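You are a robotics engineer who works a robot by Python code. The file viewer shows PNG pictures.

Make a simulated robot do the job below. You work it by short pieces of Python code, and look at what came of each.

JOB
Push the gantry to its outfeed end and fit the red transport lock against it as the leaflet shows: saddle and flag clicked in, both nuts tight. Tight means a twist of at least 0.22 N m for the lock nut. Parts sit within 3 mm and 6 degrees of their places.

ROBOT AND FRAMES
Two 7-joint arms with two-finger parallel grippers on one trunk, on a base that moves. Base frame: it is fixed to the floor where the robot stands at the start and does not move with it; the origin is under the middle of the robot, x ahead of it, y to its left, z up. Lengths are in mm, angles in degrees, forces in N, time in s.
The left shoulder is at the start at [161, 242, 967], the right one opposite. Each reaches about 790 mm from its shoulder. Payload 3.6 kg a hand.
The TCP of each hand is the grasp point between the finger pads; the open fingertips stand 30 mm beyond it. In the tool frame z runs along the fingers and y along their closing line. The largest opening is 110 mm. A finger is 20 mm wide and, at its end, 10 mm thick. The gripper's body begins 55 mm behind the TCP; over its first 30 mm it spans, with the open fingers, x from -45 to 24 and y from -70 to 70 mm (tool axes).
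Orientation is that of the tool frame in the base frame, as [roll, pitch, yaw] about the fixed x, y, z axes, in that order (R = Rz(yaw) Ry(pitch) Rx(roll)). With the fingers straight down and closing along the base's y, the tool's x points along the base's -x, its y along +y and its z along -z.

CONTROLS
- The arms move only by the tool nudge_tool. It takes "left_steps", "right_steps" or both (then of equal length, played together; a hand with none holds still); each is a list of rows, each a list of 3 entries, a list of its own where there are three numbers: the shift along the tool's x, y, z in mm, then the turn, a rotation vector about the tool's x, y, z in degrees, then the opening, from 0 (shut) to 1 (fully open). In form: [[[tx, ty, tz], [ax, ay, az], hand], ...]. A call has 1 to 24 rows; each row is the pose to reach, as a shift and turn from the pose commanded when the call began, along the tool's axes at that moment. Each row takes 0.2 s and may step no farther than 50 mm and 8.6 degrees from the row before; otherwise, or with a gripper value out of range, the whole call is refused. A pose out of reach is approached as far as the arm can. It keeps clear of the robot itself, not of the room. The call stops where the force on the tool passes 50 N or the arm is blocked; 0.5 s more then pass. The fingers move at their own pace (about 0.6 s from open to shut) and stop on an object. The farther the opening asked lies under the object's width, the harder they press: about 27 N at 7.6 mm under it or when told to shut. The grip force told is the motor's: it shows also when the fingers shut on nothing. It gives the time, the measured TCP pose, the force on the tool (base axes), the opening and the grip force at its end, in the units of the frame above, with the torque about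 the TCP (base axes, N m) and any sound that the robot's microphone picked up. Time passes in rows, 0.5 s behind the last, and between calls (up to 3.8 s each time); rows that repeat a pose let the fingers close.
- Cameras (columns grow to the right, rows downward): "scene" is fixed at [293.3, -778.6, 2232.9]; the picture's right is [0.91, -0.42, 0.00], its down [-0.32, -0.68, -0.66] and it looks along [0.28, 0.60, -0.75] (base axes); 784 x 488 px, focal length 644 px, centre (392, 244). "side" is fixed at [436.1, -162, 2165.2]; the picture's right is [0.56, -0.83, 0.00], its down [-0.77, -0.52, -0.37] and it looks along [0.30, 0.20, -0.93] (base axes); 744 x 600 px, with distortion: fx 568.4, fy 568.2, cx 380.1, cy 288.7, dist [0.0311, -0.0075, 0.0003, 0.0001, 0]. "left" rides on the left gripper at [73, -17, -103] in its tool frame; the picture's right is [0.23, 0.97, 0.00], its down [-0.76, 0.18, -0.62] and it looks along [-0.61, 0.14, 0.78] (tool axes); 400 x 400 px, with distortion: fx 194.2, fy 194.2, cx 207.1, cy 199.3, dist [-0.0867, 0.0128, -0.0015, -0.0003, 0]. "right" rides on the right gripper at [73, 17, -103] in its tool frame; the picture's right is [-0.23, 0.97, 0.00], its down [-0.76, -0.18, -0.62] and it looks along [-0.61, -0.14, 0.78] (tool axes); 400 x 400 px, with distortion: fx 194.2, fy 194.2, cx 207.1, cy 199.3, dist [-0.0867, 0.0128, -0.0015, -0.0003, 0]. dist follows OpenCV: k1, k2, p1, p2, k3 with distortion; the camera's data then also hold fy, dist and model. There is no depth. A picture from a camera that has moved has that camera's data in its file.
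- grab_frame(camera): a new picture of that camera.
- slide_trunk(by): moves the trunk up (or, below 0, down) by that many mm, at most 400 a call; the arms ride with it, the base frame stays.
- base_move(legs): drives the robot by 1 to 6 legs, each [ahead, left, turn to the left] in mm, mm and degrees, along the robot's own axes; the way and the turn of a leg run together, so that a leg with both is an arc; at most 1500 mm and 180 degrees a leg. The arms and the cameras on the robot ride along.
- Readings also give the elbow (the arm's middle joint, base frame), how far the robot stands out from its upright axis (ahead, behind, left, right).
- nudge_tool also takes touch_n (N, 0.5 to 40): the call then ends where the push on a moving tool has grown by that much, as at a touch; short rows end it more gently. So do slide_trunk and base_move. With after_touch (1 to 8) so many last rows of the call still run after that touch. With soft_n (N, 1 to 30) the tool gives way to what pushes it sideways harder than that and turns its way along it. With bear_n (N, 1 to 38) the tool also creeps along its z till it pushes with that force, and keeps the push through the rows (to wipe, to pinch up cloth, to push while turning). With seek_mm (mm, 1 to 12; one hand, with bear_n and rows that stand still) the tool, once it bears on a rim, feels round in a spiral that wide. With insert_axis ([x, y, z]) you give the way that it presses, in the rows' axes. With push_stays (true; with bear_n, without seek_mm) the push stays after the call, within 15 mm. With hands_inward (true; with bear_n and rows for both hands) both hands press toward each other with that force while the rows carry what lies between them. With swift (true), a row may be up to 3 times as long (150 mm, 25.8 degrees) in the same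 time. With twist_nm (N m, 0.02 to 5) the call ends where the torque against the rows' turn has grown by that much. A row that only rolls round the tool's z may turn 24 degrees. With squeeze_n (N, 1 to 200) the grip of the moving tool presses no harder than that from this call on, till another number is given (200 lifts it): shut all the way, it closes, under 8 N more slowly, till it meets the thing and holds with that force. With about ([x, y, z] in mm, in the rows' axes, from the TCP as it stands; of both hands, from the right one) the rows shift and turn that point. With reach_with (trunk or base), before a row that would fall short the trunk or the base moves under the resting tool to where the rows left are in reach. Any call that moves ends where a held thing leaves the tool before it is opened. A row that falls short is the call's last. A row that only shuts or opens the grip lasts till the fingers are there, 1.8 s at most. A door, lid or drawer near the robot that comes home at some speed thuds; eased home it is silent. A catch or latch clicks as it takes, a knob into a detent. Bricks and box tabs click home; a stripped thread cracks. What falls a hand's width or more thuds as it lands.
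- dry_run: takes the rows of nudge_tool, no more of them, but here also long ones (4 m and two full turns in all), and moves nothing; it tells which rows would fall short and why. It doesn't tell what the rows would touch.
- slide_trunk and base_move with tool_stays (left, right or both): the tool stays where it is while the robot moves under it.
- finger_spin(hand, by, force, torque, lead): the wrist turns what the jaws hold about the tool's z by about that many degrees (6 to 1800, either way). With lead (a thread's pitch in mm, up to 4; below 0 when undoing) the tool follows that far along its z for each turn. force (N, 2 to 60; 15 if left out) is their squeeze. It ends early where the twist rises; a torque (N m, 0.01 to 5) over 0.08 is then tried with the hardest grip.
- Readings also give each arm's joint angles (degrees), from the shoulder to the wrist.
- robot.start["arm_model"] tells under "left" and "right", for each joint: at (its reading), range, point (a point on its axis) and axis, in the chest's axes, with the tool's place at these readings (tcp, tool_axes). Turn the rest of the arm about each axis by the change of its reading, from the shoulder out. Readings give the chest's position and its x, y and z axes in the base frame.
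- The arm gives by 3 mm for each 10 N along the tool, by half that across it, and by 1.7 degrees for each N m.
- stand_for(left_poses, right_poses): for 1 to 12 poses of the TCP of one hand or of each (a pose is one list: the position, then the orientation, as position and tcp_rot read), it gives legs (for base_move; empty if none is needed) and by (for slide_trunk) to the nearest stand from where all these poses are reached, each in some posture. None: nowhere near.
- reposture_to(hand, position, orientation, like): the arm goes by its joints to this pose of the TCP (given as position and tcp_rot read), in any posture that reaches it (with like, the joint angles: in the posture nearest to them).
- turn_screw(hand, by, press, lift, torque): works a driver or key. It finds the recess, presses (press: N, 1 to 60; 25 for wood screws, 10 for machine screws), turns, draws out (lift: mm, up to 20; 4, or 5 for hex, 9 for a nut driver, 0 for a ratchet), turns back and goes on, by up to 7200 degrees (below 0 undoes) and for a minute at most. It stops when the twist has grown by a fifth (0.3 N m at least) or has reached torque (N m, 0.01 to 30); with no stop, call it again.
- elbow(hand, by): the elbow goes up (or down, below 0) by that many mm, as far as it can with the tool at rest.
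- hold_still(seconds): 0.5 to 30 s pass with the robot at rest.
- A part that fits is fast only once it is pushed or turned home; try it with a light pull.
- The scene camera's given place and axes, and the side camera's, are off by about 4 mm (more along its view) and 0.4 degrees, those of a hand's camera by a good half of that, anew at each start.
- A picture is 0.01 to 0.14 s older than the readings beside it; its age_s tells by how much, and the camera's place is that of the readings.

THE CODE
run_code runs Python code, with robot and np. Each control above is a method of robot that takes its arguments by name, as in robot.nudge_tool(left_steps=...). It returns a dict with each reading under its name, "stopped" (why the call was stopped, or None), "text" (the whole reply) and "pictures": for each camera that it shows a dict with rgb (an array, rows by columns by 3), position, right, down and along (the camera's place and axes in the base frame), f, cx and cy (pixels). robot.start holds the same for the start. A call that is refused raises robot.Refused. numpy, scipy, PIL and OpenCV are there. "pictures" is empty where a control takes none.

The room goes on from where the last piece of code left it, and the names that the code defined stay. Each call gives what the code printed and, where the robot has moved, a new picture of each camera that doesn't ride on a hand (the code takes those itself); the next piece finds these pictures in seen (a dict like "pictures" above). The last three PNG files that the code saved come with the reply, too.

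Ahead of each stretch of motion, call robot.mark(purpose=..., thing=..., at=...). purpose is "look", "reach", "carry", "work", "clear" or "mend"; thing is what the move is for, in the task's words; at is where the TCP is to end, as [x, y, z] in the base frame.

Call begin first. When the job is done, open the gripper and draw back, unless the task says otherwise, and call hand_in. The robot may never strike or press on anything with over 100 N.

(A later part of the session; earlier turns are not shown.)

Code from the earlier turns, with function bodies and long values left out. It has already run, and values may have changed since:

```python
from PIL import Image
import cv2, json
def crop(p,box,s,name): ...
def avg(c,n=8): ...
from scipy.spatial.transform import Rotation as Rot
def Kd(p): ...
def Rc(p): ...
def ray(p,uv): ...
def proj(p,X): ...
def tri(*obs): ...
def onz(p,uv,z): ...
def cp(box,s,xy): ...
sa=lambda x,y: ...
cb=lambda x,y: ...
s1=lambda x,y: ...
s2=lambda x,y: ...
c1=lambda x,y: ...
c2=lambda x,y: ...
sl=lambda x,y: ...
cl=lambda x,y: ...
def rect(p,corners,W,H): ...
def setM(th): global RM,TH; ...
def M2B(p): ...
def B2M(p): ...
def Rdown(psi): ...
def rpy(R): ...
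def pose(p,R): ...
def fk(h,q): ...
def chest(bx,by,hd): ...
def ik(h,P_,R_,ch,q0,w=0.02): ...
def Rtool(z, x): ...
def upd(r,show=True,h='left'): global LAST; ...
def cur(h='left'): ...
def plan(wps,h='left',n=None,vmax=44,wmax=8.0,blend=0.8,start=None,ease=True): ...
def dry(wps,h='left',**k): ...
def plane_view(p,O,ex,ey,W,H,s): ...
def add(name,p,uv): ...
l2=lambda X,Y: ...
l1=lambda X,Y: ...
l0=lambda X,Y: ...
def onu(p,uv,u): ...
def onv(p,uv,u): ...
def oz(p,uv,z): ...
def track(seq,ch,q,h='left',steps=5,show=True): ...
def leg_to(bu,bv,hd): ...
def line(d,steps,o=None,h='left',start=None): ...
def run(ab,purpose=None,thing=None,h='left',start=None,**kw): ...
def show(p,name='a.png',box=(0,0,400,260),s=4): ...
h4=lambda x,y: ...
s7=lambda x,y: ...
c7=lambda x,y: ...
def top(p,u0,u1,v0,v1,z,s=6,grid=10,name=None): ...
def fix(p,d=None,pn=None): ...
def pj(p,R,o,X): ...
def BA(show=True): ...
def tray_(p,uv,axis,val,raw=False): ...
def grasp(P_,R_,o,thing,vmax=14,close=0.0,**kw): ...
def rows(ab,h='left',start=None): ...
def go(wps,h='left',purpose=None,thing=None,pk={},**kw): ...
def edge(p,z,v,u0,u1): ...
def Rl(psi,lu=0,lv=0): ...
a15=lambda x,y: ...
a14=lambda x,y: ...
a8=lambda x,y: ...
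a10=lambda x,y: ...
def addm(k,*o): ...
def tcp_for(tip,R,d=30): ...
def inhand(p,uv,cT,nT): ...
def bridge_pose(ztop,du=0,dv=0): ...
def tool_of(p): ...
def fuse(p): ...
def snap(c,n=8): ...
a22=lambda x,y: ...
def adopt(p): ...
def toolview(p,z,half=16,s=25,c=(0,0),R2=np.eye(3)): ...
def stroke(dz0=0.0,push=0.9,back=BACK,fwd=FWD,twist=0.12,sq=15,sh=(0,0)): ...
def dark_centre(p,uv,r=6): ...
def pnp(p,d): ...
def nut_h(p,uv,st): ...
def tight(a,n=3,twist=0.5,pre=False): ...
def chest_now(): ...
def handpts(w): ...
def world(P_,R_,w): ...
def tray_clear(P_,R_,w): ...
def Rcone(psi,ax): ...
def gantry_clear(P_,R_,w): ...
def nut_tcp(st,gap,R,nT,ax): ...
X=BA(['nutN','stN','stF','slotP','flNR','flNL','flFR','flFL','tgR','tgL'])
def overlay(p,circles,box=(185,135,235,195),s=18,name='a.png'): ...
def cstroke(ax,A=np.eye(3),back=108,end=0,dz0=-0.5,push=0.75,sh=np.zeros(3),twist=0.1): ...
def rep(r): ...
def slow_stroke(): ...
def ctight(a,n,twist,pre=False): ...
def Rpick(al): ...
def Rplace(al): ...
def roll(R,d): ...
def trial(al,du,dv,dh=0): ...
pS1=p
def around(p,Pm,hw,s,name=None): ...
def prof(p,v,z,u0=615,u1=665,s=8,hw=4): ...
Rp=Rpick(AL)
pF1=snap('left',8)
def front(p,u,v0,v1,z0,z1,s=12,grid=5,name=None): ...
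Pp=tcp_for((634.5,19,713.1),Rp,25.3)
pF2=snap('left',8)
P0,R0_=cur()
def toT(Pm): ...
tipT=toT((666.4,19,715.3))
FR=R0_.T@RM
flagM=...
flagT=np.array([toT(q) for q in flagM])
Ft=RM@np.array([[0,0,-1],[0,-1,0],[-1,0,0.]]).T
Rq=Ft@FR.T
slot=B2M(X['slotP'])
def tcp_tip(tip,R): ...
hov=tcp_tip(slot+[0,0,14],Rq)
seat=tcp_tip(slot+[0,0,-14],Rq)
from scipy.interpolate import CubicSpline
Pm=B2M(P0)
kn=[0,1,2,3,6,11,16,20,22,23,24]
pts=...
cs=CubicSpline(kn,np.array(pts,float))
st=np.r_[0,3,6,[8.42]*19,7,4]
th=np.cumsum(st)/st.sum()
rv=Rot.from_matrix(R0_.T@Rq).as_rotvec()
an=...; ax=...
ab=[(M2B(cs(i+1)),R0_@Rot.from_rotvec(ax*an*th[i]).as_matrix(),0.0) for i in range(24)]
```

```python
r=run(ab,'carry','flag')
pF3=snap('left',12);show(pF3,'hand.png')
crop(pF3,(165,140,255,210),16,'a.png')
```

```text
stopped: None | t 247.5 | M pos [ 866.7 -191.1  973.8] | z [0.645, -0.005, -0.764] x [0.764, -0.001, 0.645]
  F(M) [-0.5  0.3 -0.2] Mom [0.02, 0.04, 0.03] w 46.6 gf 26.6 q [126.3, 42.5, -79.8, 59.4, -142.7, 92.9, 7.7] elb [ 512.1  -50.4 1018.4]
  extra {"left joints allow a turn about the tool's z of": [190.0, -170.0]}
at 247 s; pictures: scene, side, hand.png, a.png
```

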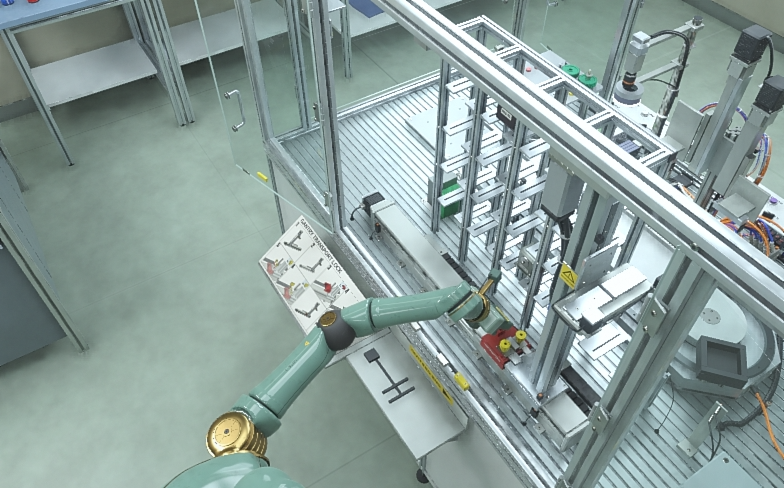

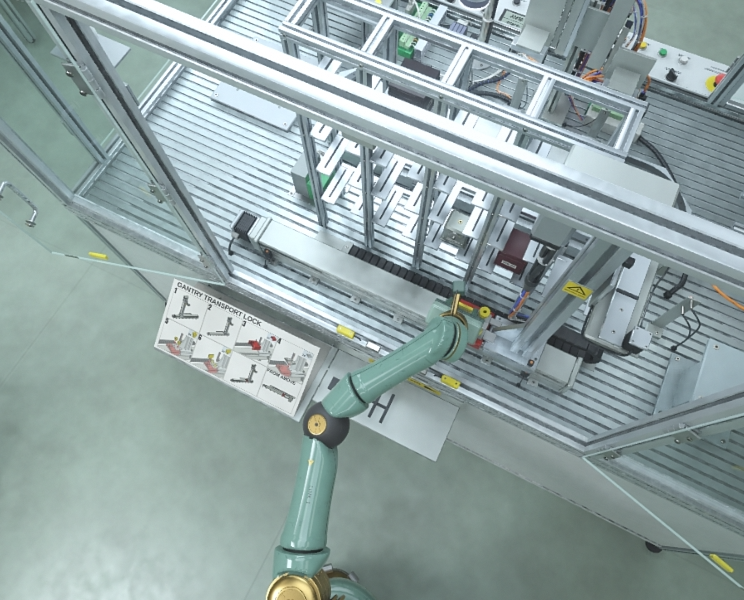

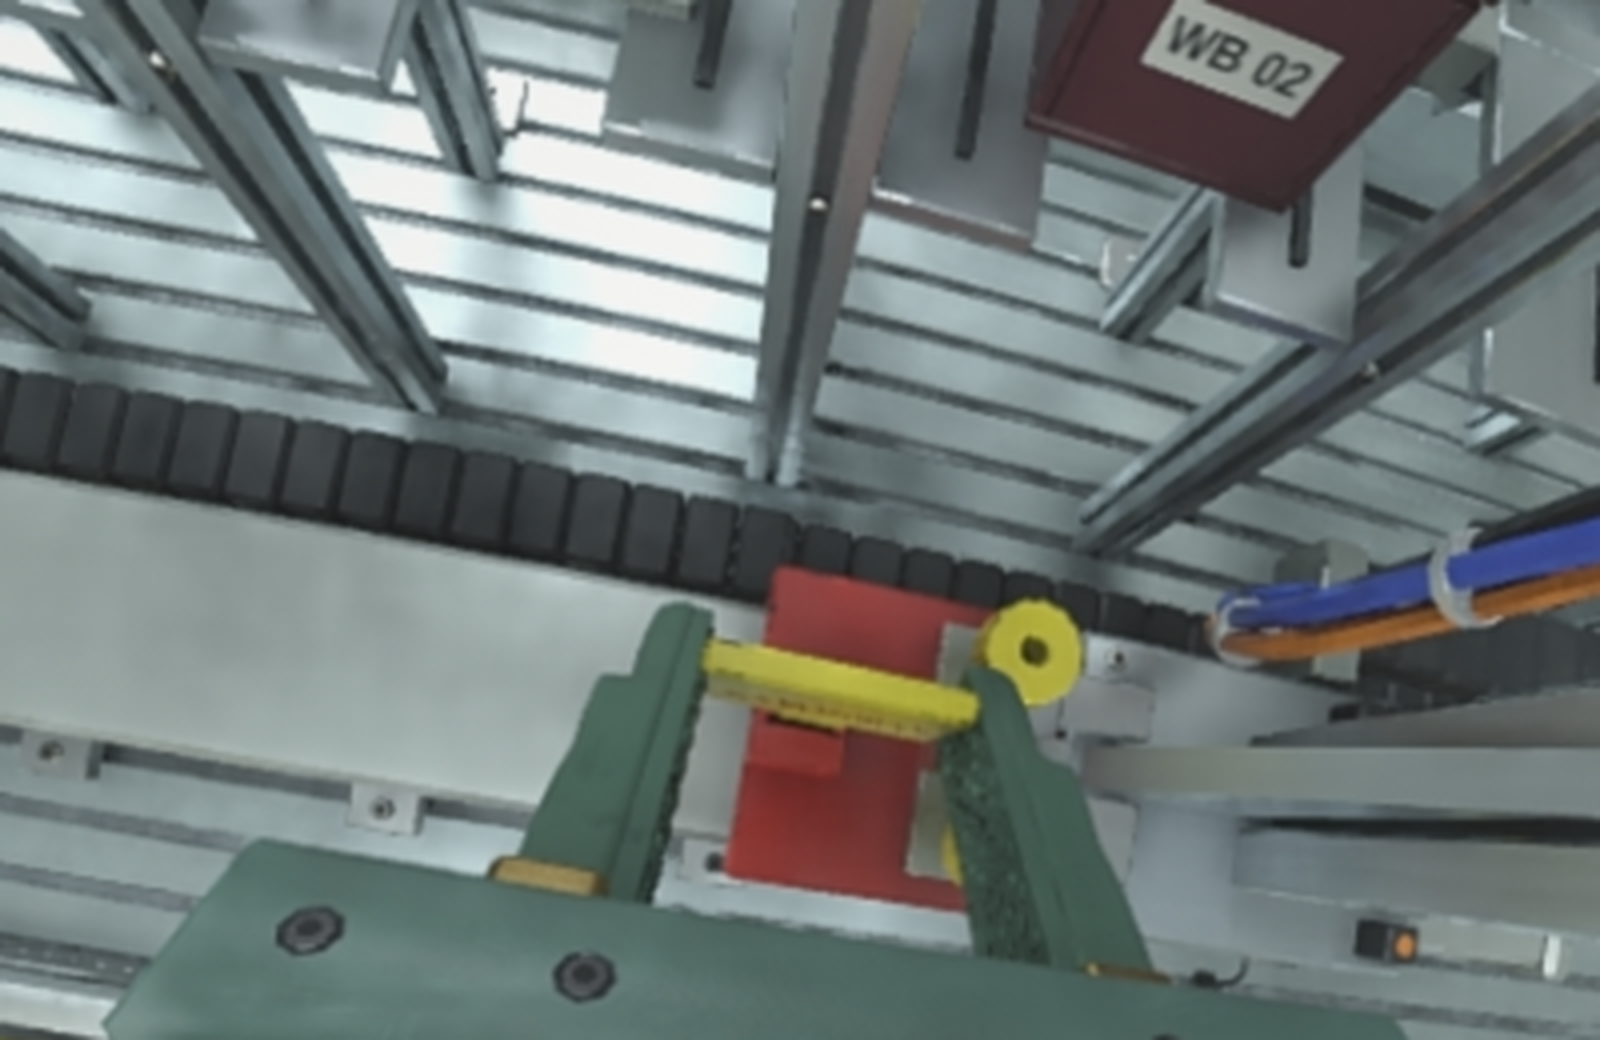

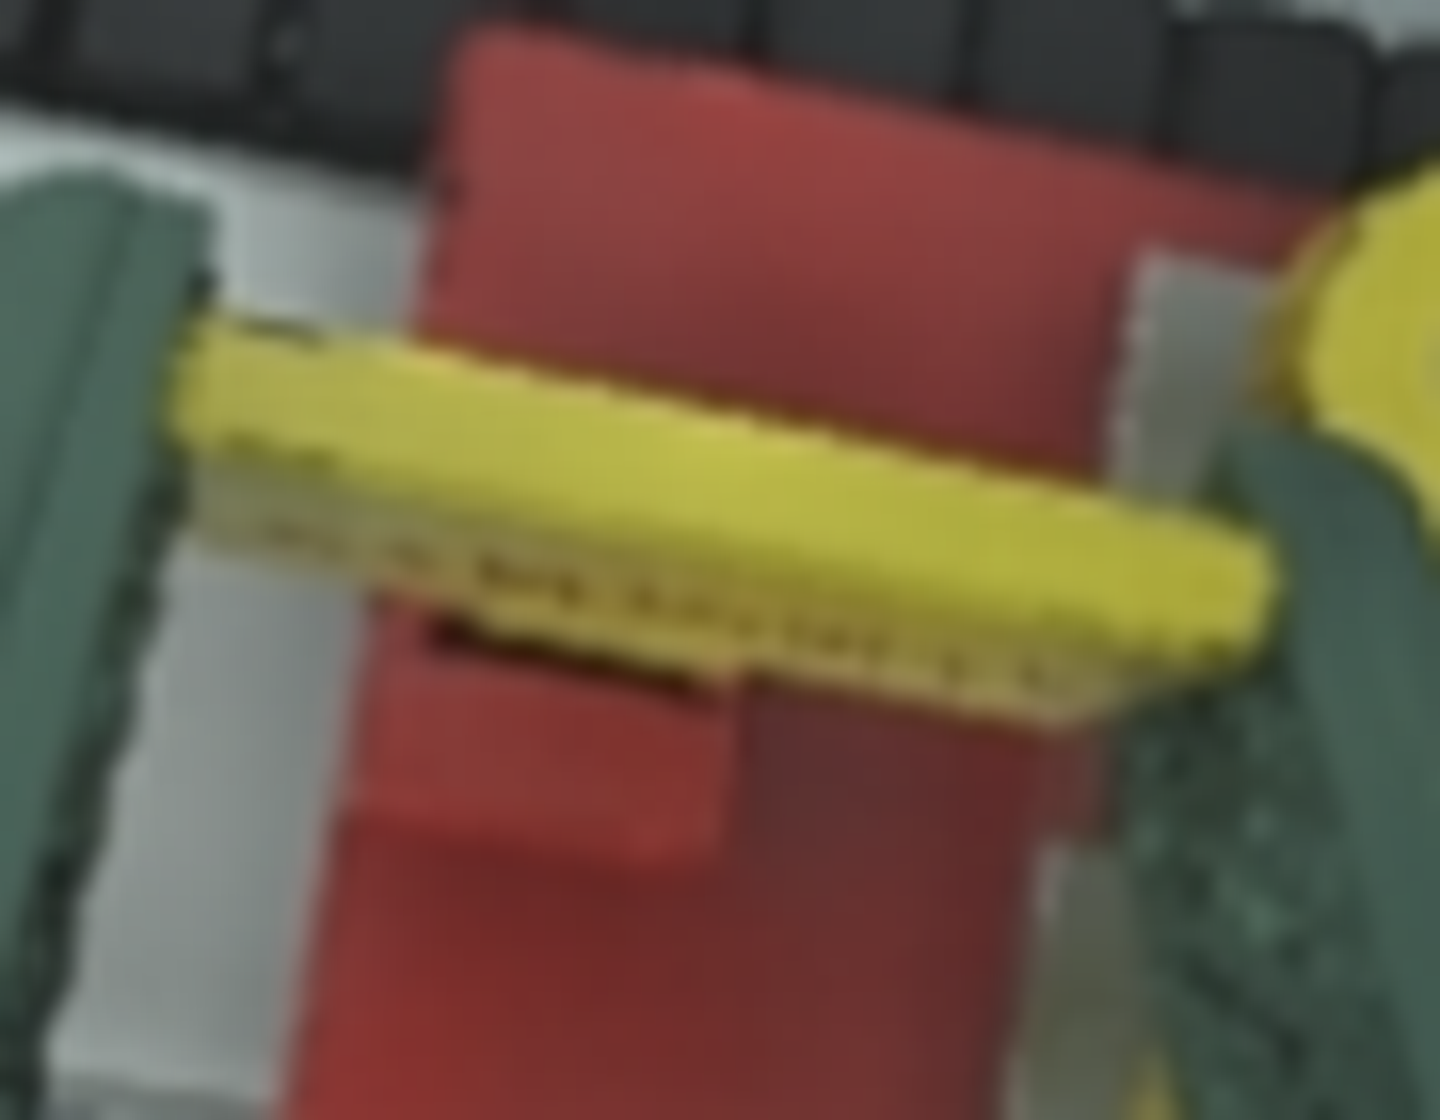

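```python
P,R=cur();tip=B2M(P+R@tipT);print('tcp',B2M(P),'tip',tip,'cam',B2M(fix(pF3)['position']));print((RM.T@R@FR).round(4).tolist())
for nm,xy in [('sadA',(777,565)),('sadB',(725,875)),('screwF',(1115,658))]:
    z=B2M(X[nm])[2];print(nm,oz(pF3,h4(*xy),z),B2M(X[nm]))
print('far nut',oz(pF3,h4(1035,652),924.9))
a=top(pF3,868,898,-212,-174,908.8,22,2);b=top(pF3,868,898,-212,-174,tip[2],22,2);c=top(pS1,868,898,-212,-174,908.8,22,2)
# same view from the pick picture (plain background behind the tongue)
q=dict(pF3);q['rgb']=pF2['rgb'];d=top(q,868,898,-212,-174,tip[2],22,2)
Image.fromarray(np.vstack([np.hstack([a,b]),np.hstack([c,d])])).save('a.png')
```

```text
tcp [ 867.  -192.3  973.8] tip [ 882.9 -192.5  924.5] cam [ 857.1 -174.9 1099.6]
[[0.0037, -0.0005, -1.0], [-0.0014, -1.0, 0.0005], [-1.0, 0.0014, -0.0037]]
sadA [ 926.1 -179.5  891.9] [ 925.2 -181.5  891.9]
sadB [ 841.4 -180.5  892.3] [ 842.4 -182.   892.3]
screwF [ 922.1 -281.6  889.4] [ 921.1 -283.   889.4]
far nut [ 908.1 -242.8  924.9]
at 247 s; pictures: a.png
```

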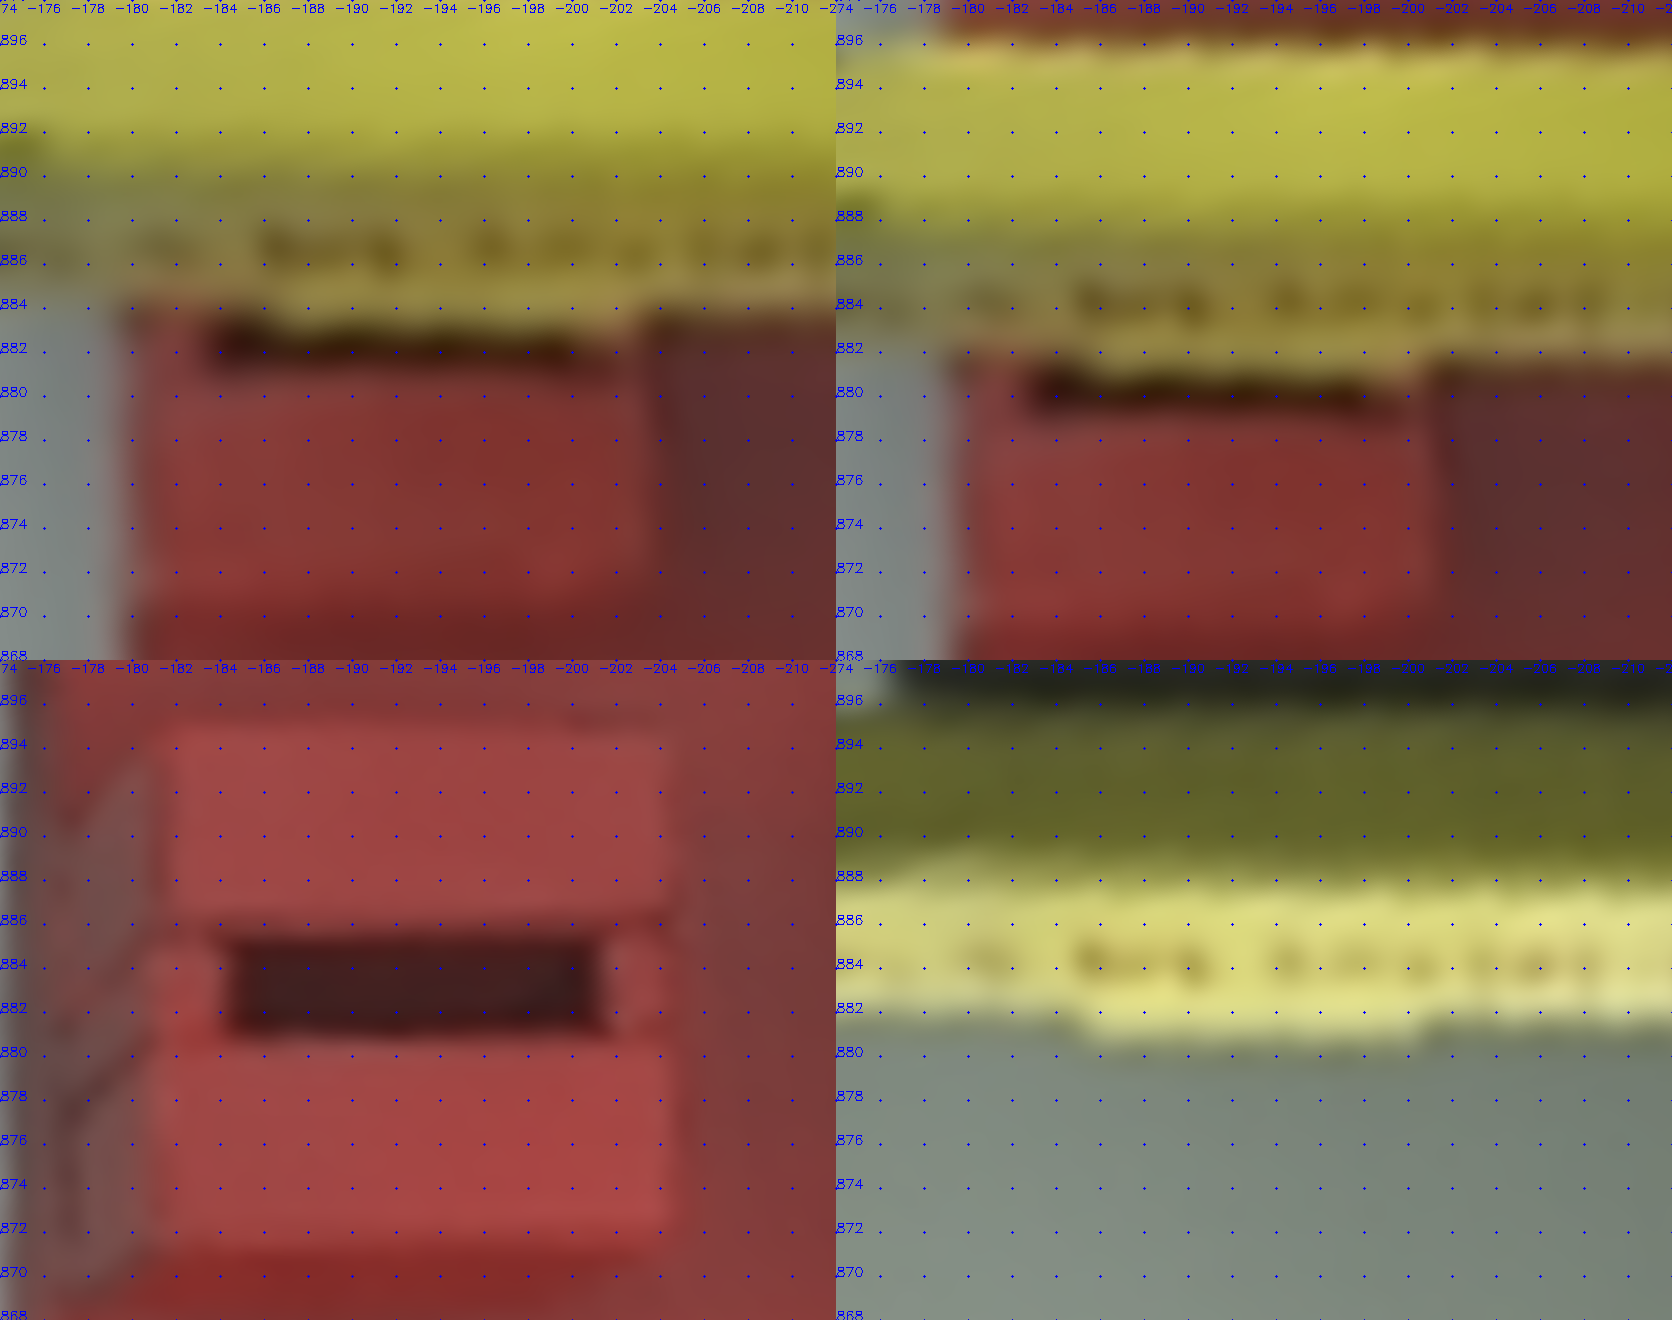

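```python
P,R=cur();d=np.array([0.6,1.1,-13.5])
ab=[(P+M2B(d*f),R,0.0) for f in (.3,.7,.93,1)]
r=run(ab,'carry','flag')
pF4=snap('left',12)
P,R=cur();tip=B2M(P+R@tipT);print('tcp',B2M(P),'tip',tip)
a=top(pF4,868,898,-212,-174,908.8,22,2)
q=dict(pF4);q['rgb']=pF2['rgb'];d_=top(q,868,898,-212,-174,tip[2],22,2)
Image.fromarray(np.hstack([a,d_])).save('a.png');show(pF4,'hand.png')
```

```text
stopped: None | t 248.4 | M pos [ 868.2 -190.7  960.2] | z [0.644, -0.002, -0.765] x [0.765, -0.004, 0.644]
  F(M) [-0.9  0.1  0. ] Mom [-0.03, -0.03, 0.02] w 46.6 gf 27.1 q [124.5, 43.3, -79.6, 60.7, -142.8, 91.5, 8.9] elb [ 512.5  -45.7 1009.6]
  extra {"left joints allow a turn about the tool's z of": [190.0, -170.0]}
tcp [ 868.1 -191.   959.2] tip [ 884.  -191.1  909.9]
at 248 s; pictures: scene, side, a.png, hand.png
```

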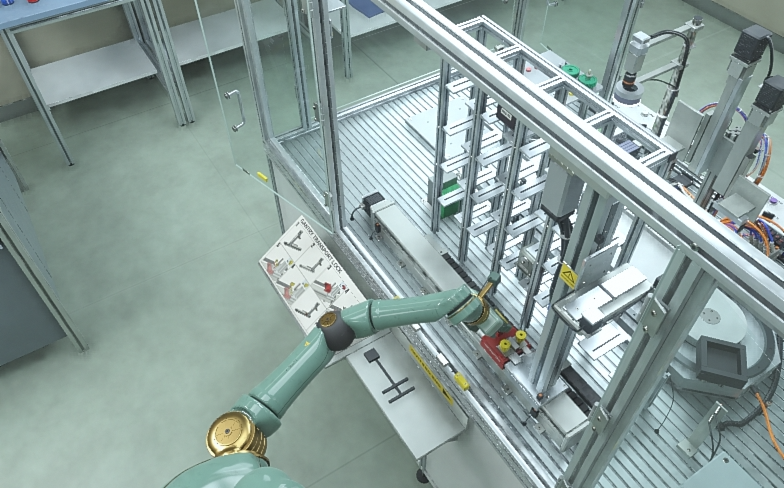

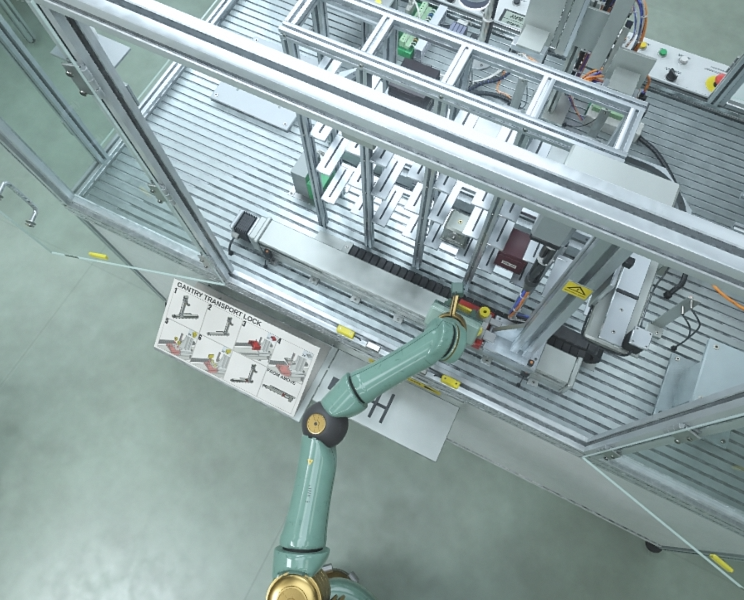

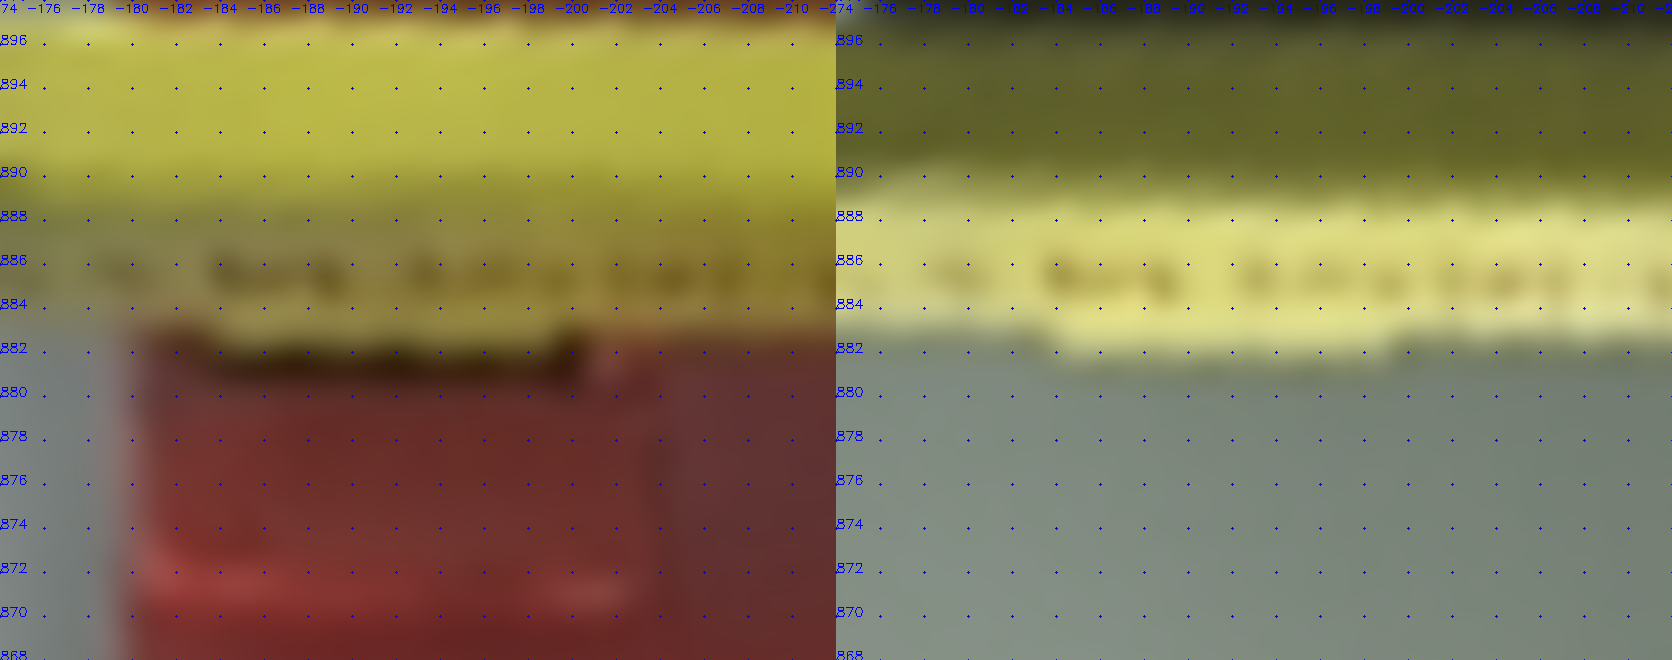

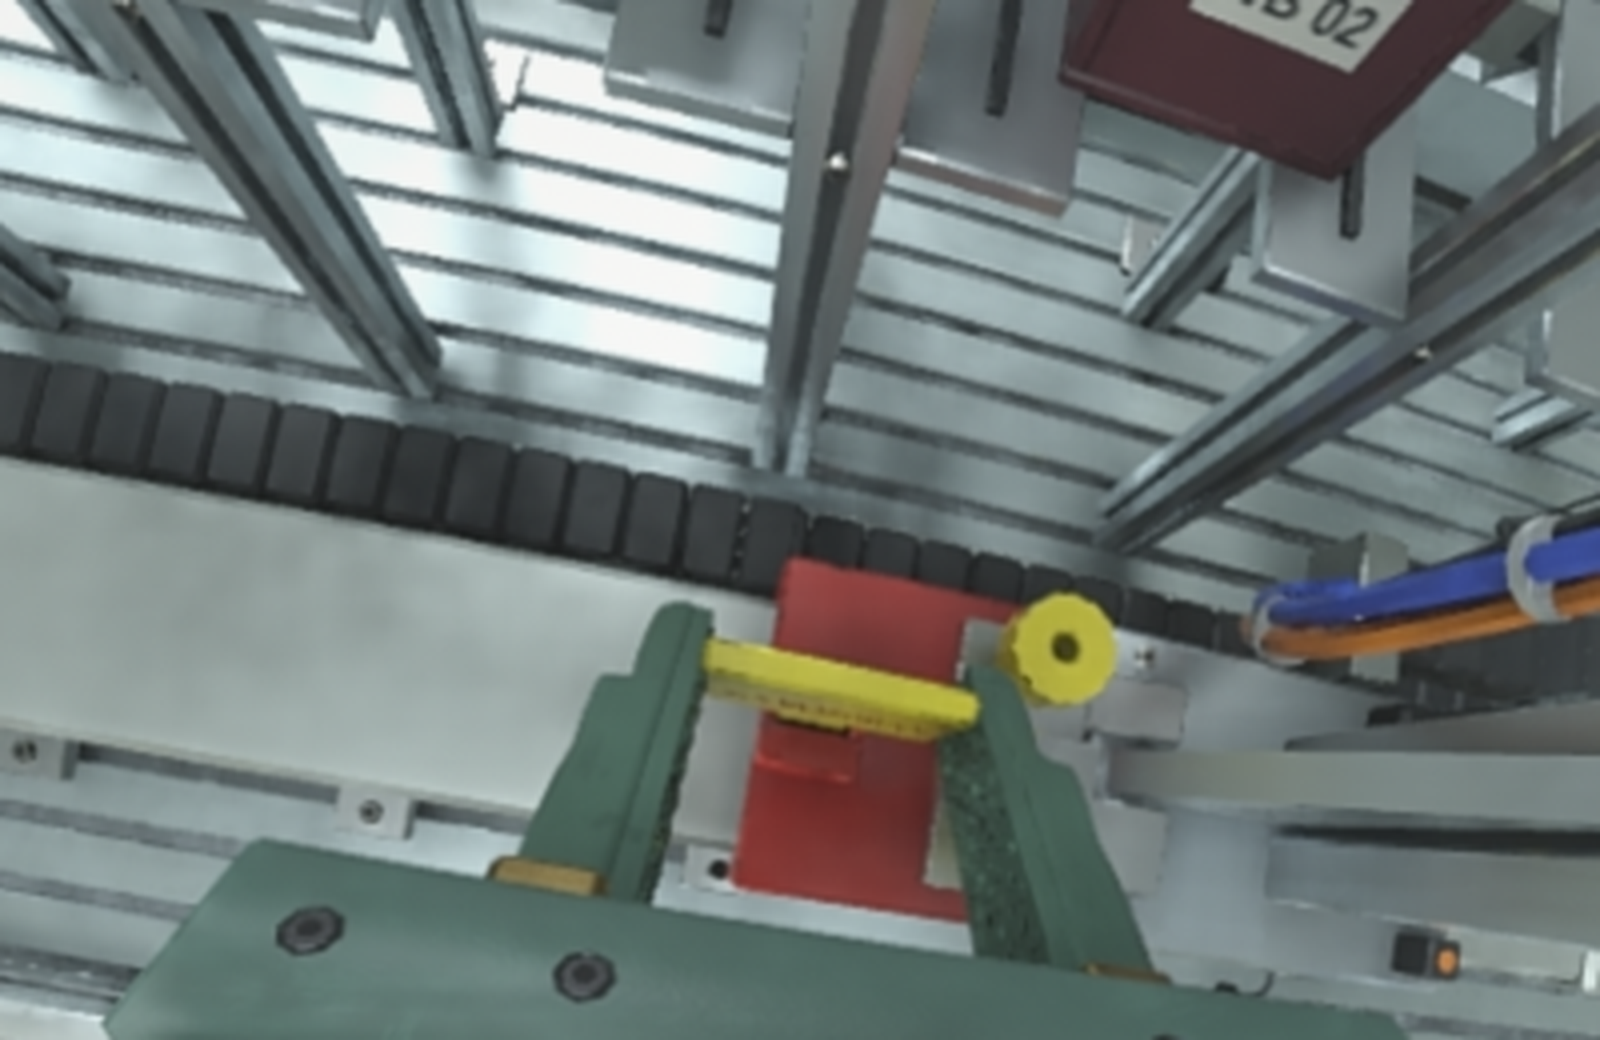

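```python
P,R=cur()
ab=[(P+M2B((-0.7,-0.5,-z)),R,0.0) for z in (0.2,1.2,2.7,4.5,6.5,8.5,10.5,12,13.5,15,16.5,18)]
r=run(ab,'work','flag',touch_n=4)
print(r.get('heard'))
pF5=snap('left',12)
P,R=cur();tip=B2M(P+R@tipT);print('tcp',B2M(P),'tip',tip)
top(pF5,868,898,-222,-164,908.8,22,2,name='a.png');show(pF5,'hand.png')
```

```text
stopped: stopped in row 9 (left hand): the force on the tool changed by as much as was asked; the commanded pose now lies on the row's line, as far along as the tool got | t 250.6 | M pos [ 867.5 -191.   949.5] | z [0.644, -0.003, -0.765] x [0.765, -0.004, 0.644]
  F(M) [ 1.5 -0.5 -0.1] Mom [-0.02, -0.01, 0.01] w 46.6 gf 27.5 q [123.3, 44.1, -79.4, 62.3, -142.9, 90.7, 10.3] elb [ 512.   -43.4 1006.7]
  extra {"left joints allow a turn about the tool's z of": [190.0, -170.0], 'stopped in row 9 (left hand)': "the force on the tool changed by as much as was asked; the commanded pose now lies on the row's line, as far along as the tool got"}
None
tcp [ 867.2 -192.   948.9] tip [ 883.1 -192.2  899.6]
at 251 s; pictures: scene, side, a.png, hand.png
```

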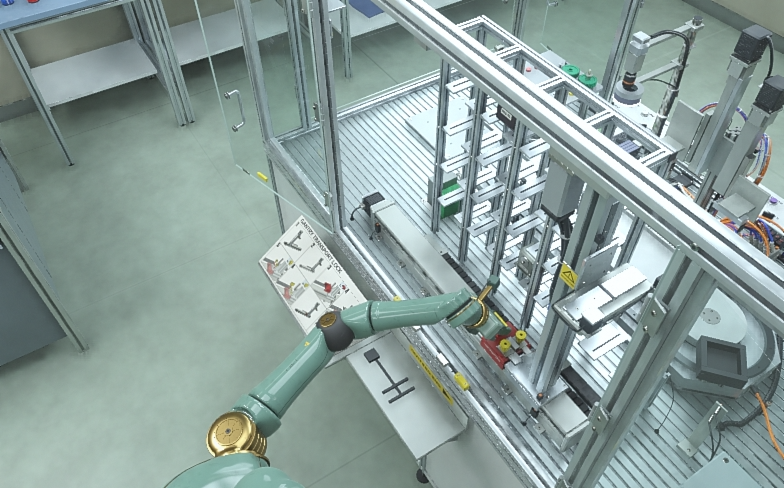

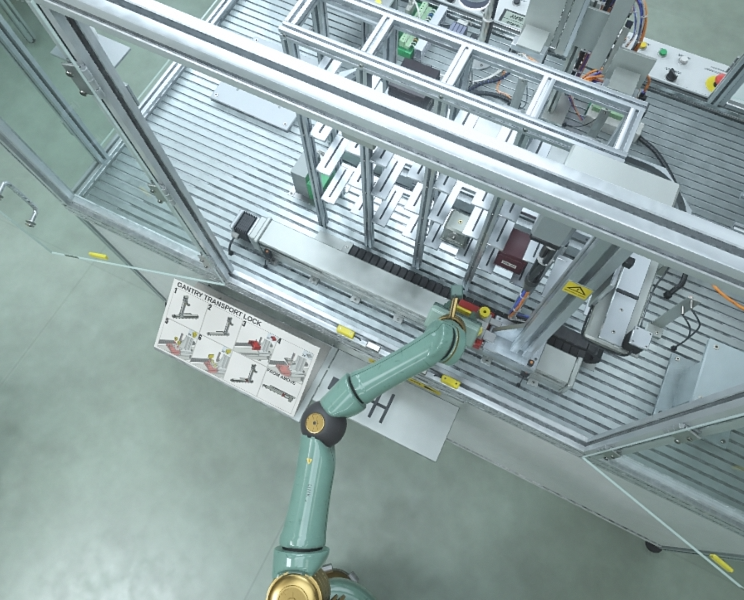

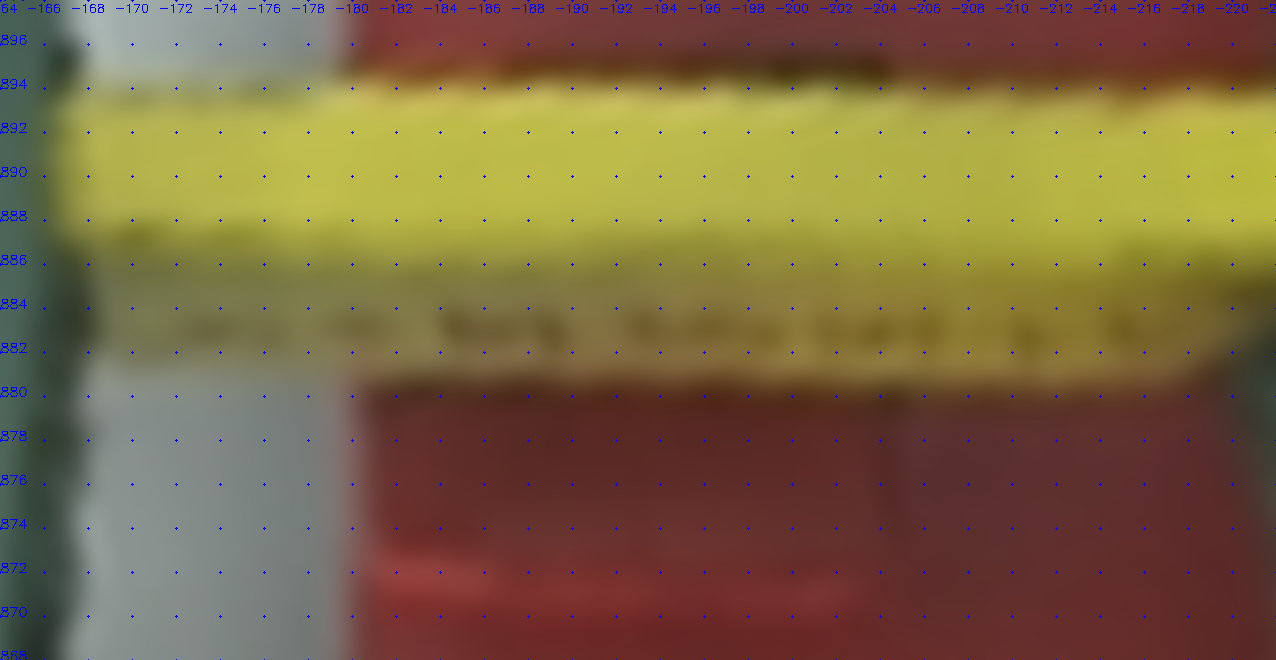

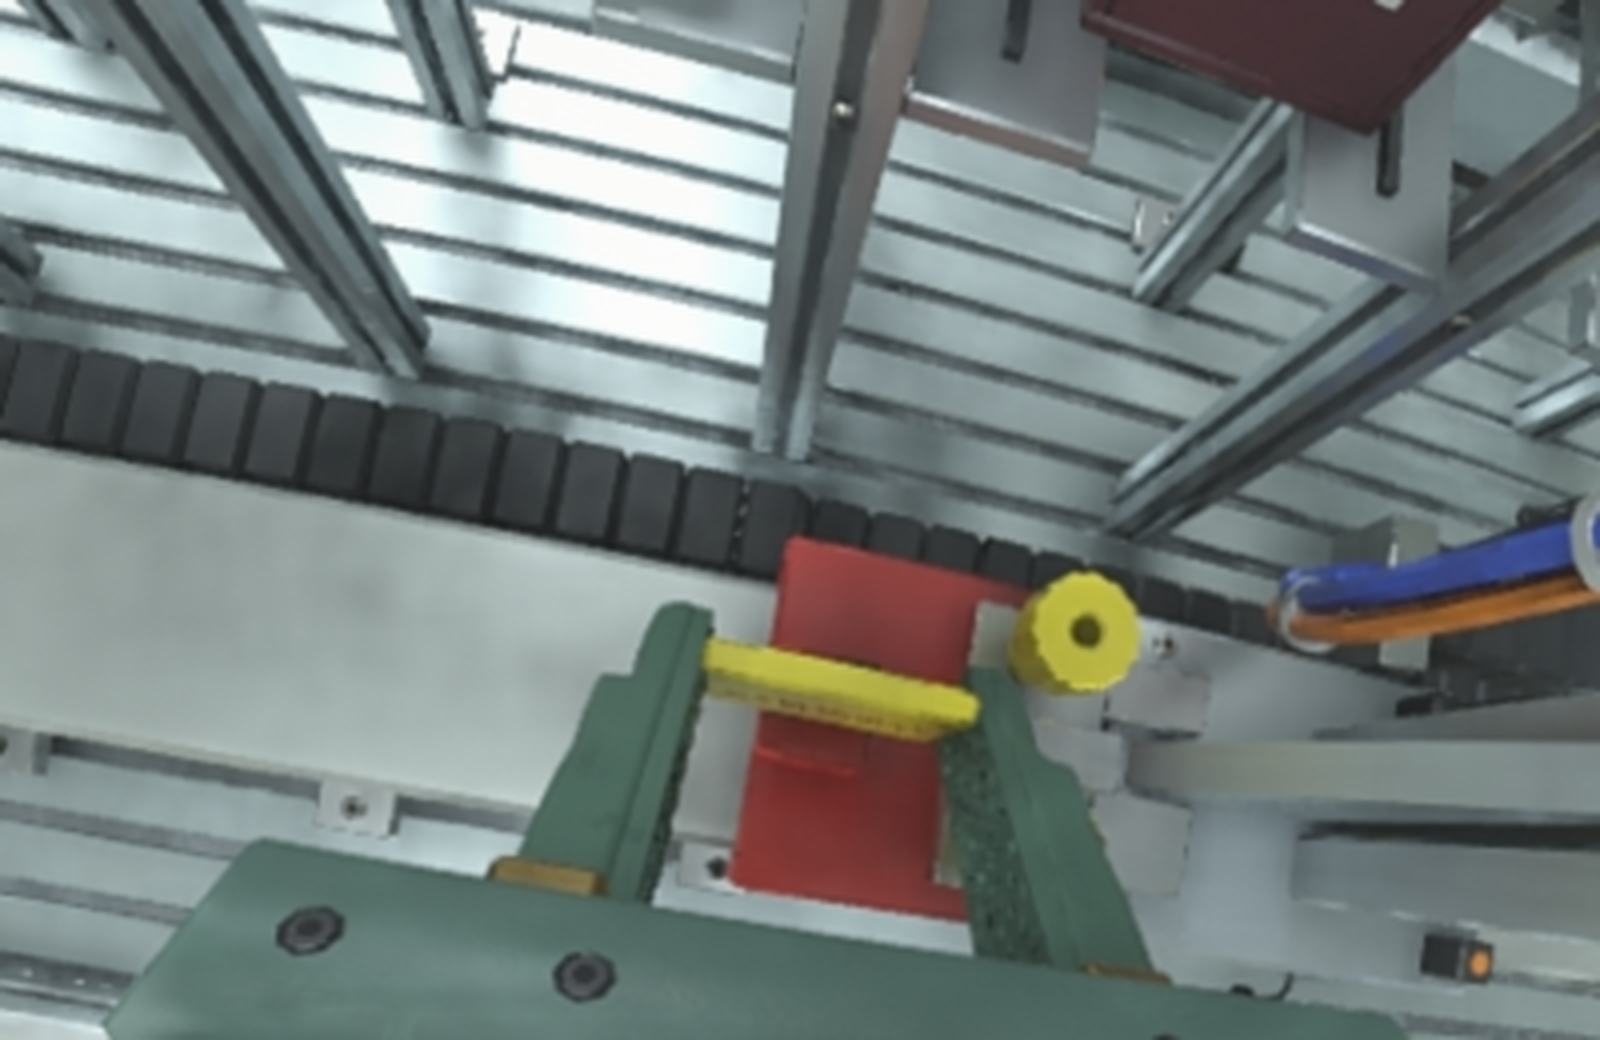

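```python
P,R=cur()
ab=[(P+M2B((0.1,0,-z)),R,0.0) for z in np.arange(1,10.1,1.0)]
r=run(ab,'work','flag',touch_n=17)
print([l for l in r['text'].split('\n') if 'heard' in l or 'sound' in l or 'click' in l or 'snap' in l])
pF6=snap('left',12)
P,R=cur();tip=B2M(P+R@tipT);print('tcp',B2M(P),'tip',tip)
show(pF6,'hand.png')
```

```text
stopped: None | t 252.8 | M pos [ 867.  -191.7  944.1] | z [0.648, -0.003, -0.762] x [0.762, -0.004, 0.648]
  F(M) [ 8.1 -0.7  9.2] Mom [-0.01, 0.01, 0.0] w 46.6 gf 26.9 q [122.6, 44.4, -79.3, 63.0, -143.2, 90.0, 11.2] elb [ 512.2  -43.  1002. ]
  extra {"left joints allow a turn about the tool's z of": [190.0, -170.0], 'heard': 'snap'}
['heard: snap']
tcp [ 866.7 -192.3  943.8] tip [ 882.8 -192.4  894.5]
at 253 s; pictures: scene, side, hand.png
```

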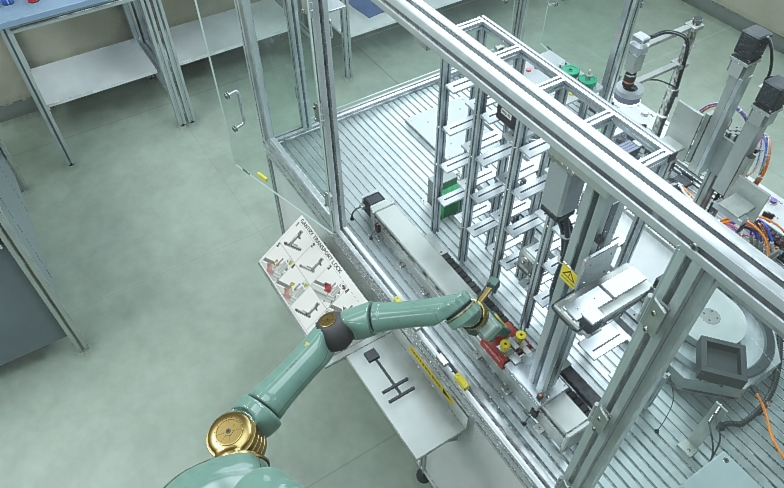

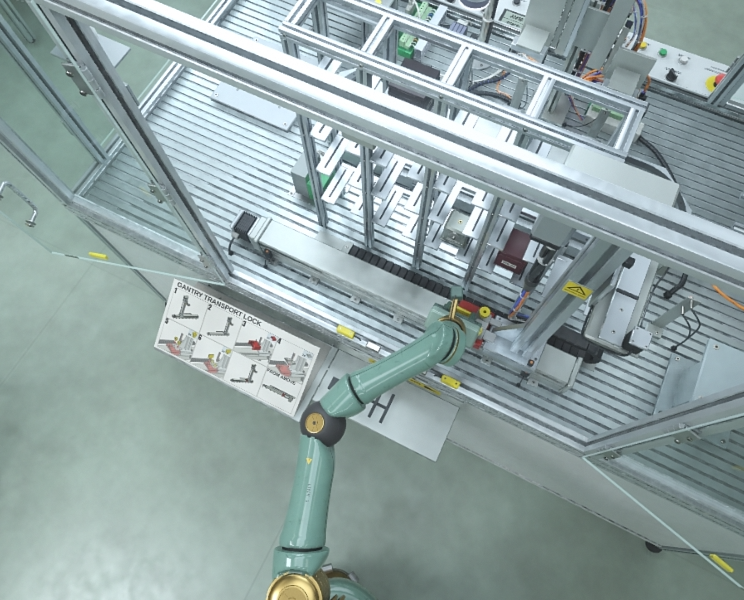

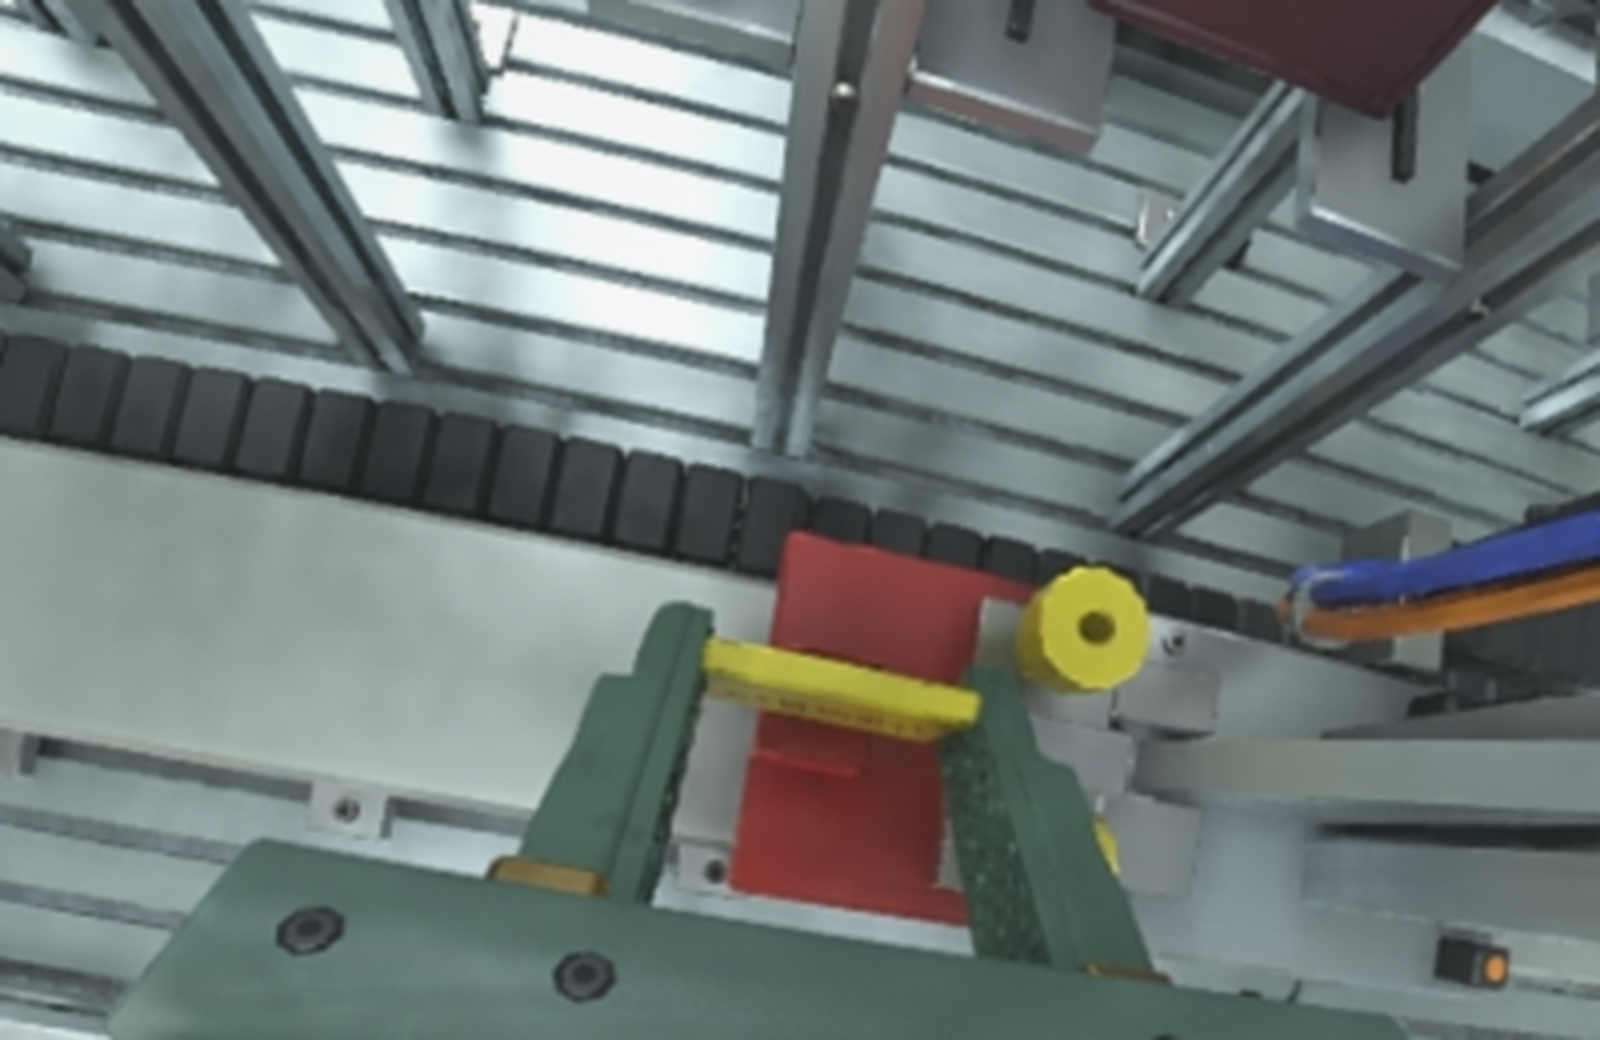

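```python
P,R=cur()
ab=[(P+M2B((min(z*.15,.4),0,z)),R,0.0) for z in (1.5,2.6,3.3,3.9,4.5,5.0,5.5)]
r=run(ab,'work','flag',touch_n=12)
pF7=snap('left',12)
P,R=cur();tip=B2M(P+R@tipT);print('tcp',B2M(P),'tip',tip)
show(pF7,'hand.png')
g=[robot.grab_frame(camera='left') for _ in range(8)]
print(B2M(np.mean([x['left_contact_force'] for x in g],0)) if 'left_contact_force' in g[0] else g[0].keys())
```

```text
stopped: None | t 254.4 | M pos [ 867.3 -191.8  944.2] | z [0.644, -0.002, -0.765] x [0.765, -0.004, 0.644]
  F(M) [ 3.4 -2.1 -0.3] Mom [0.01, 0.02, -0.02] w 46.6 gf 26.8 q [122.9, 44.2, -79.4, 62.6, -143.0, 90.4, 10.7] elb [ 513.2  -45.4 1004.5]
  extra {"left joints allow a turn about the tool's z of": [190.0, -170.0]}
tcp [ 867.  -192.   944.3] tip [ 882.8 -192.1  895. ]
dict_keys(['stopped', 'text', 'taken', 'pictures'])
at 254 s; pictures: scene, side, hand.png
```

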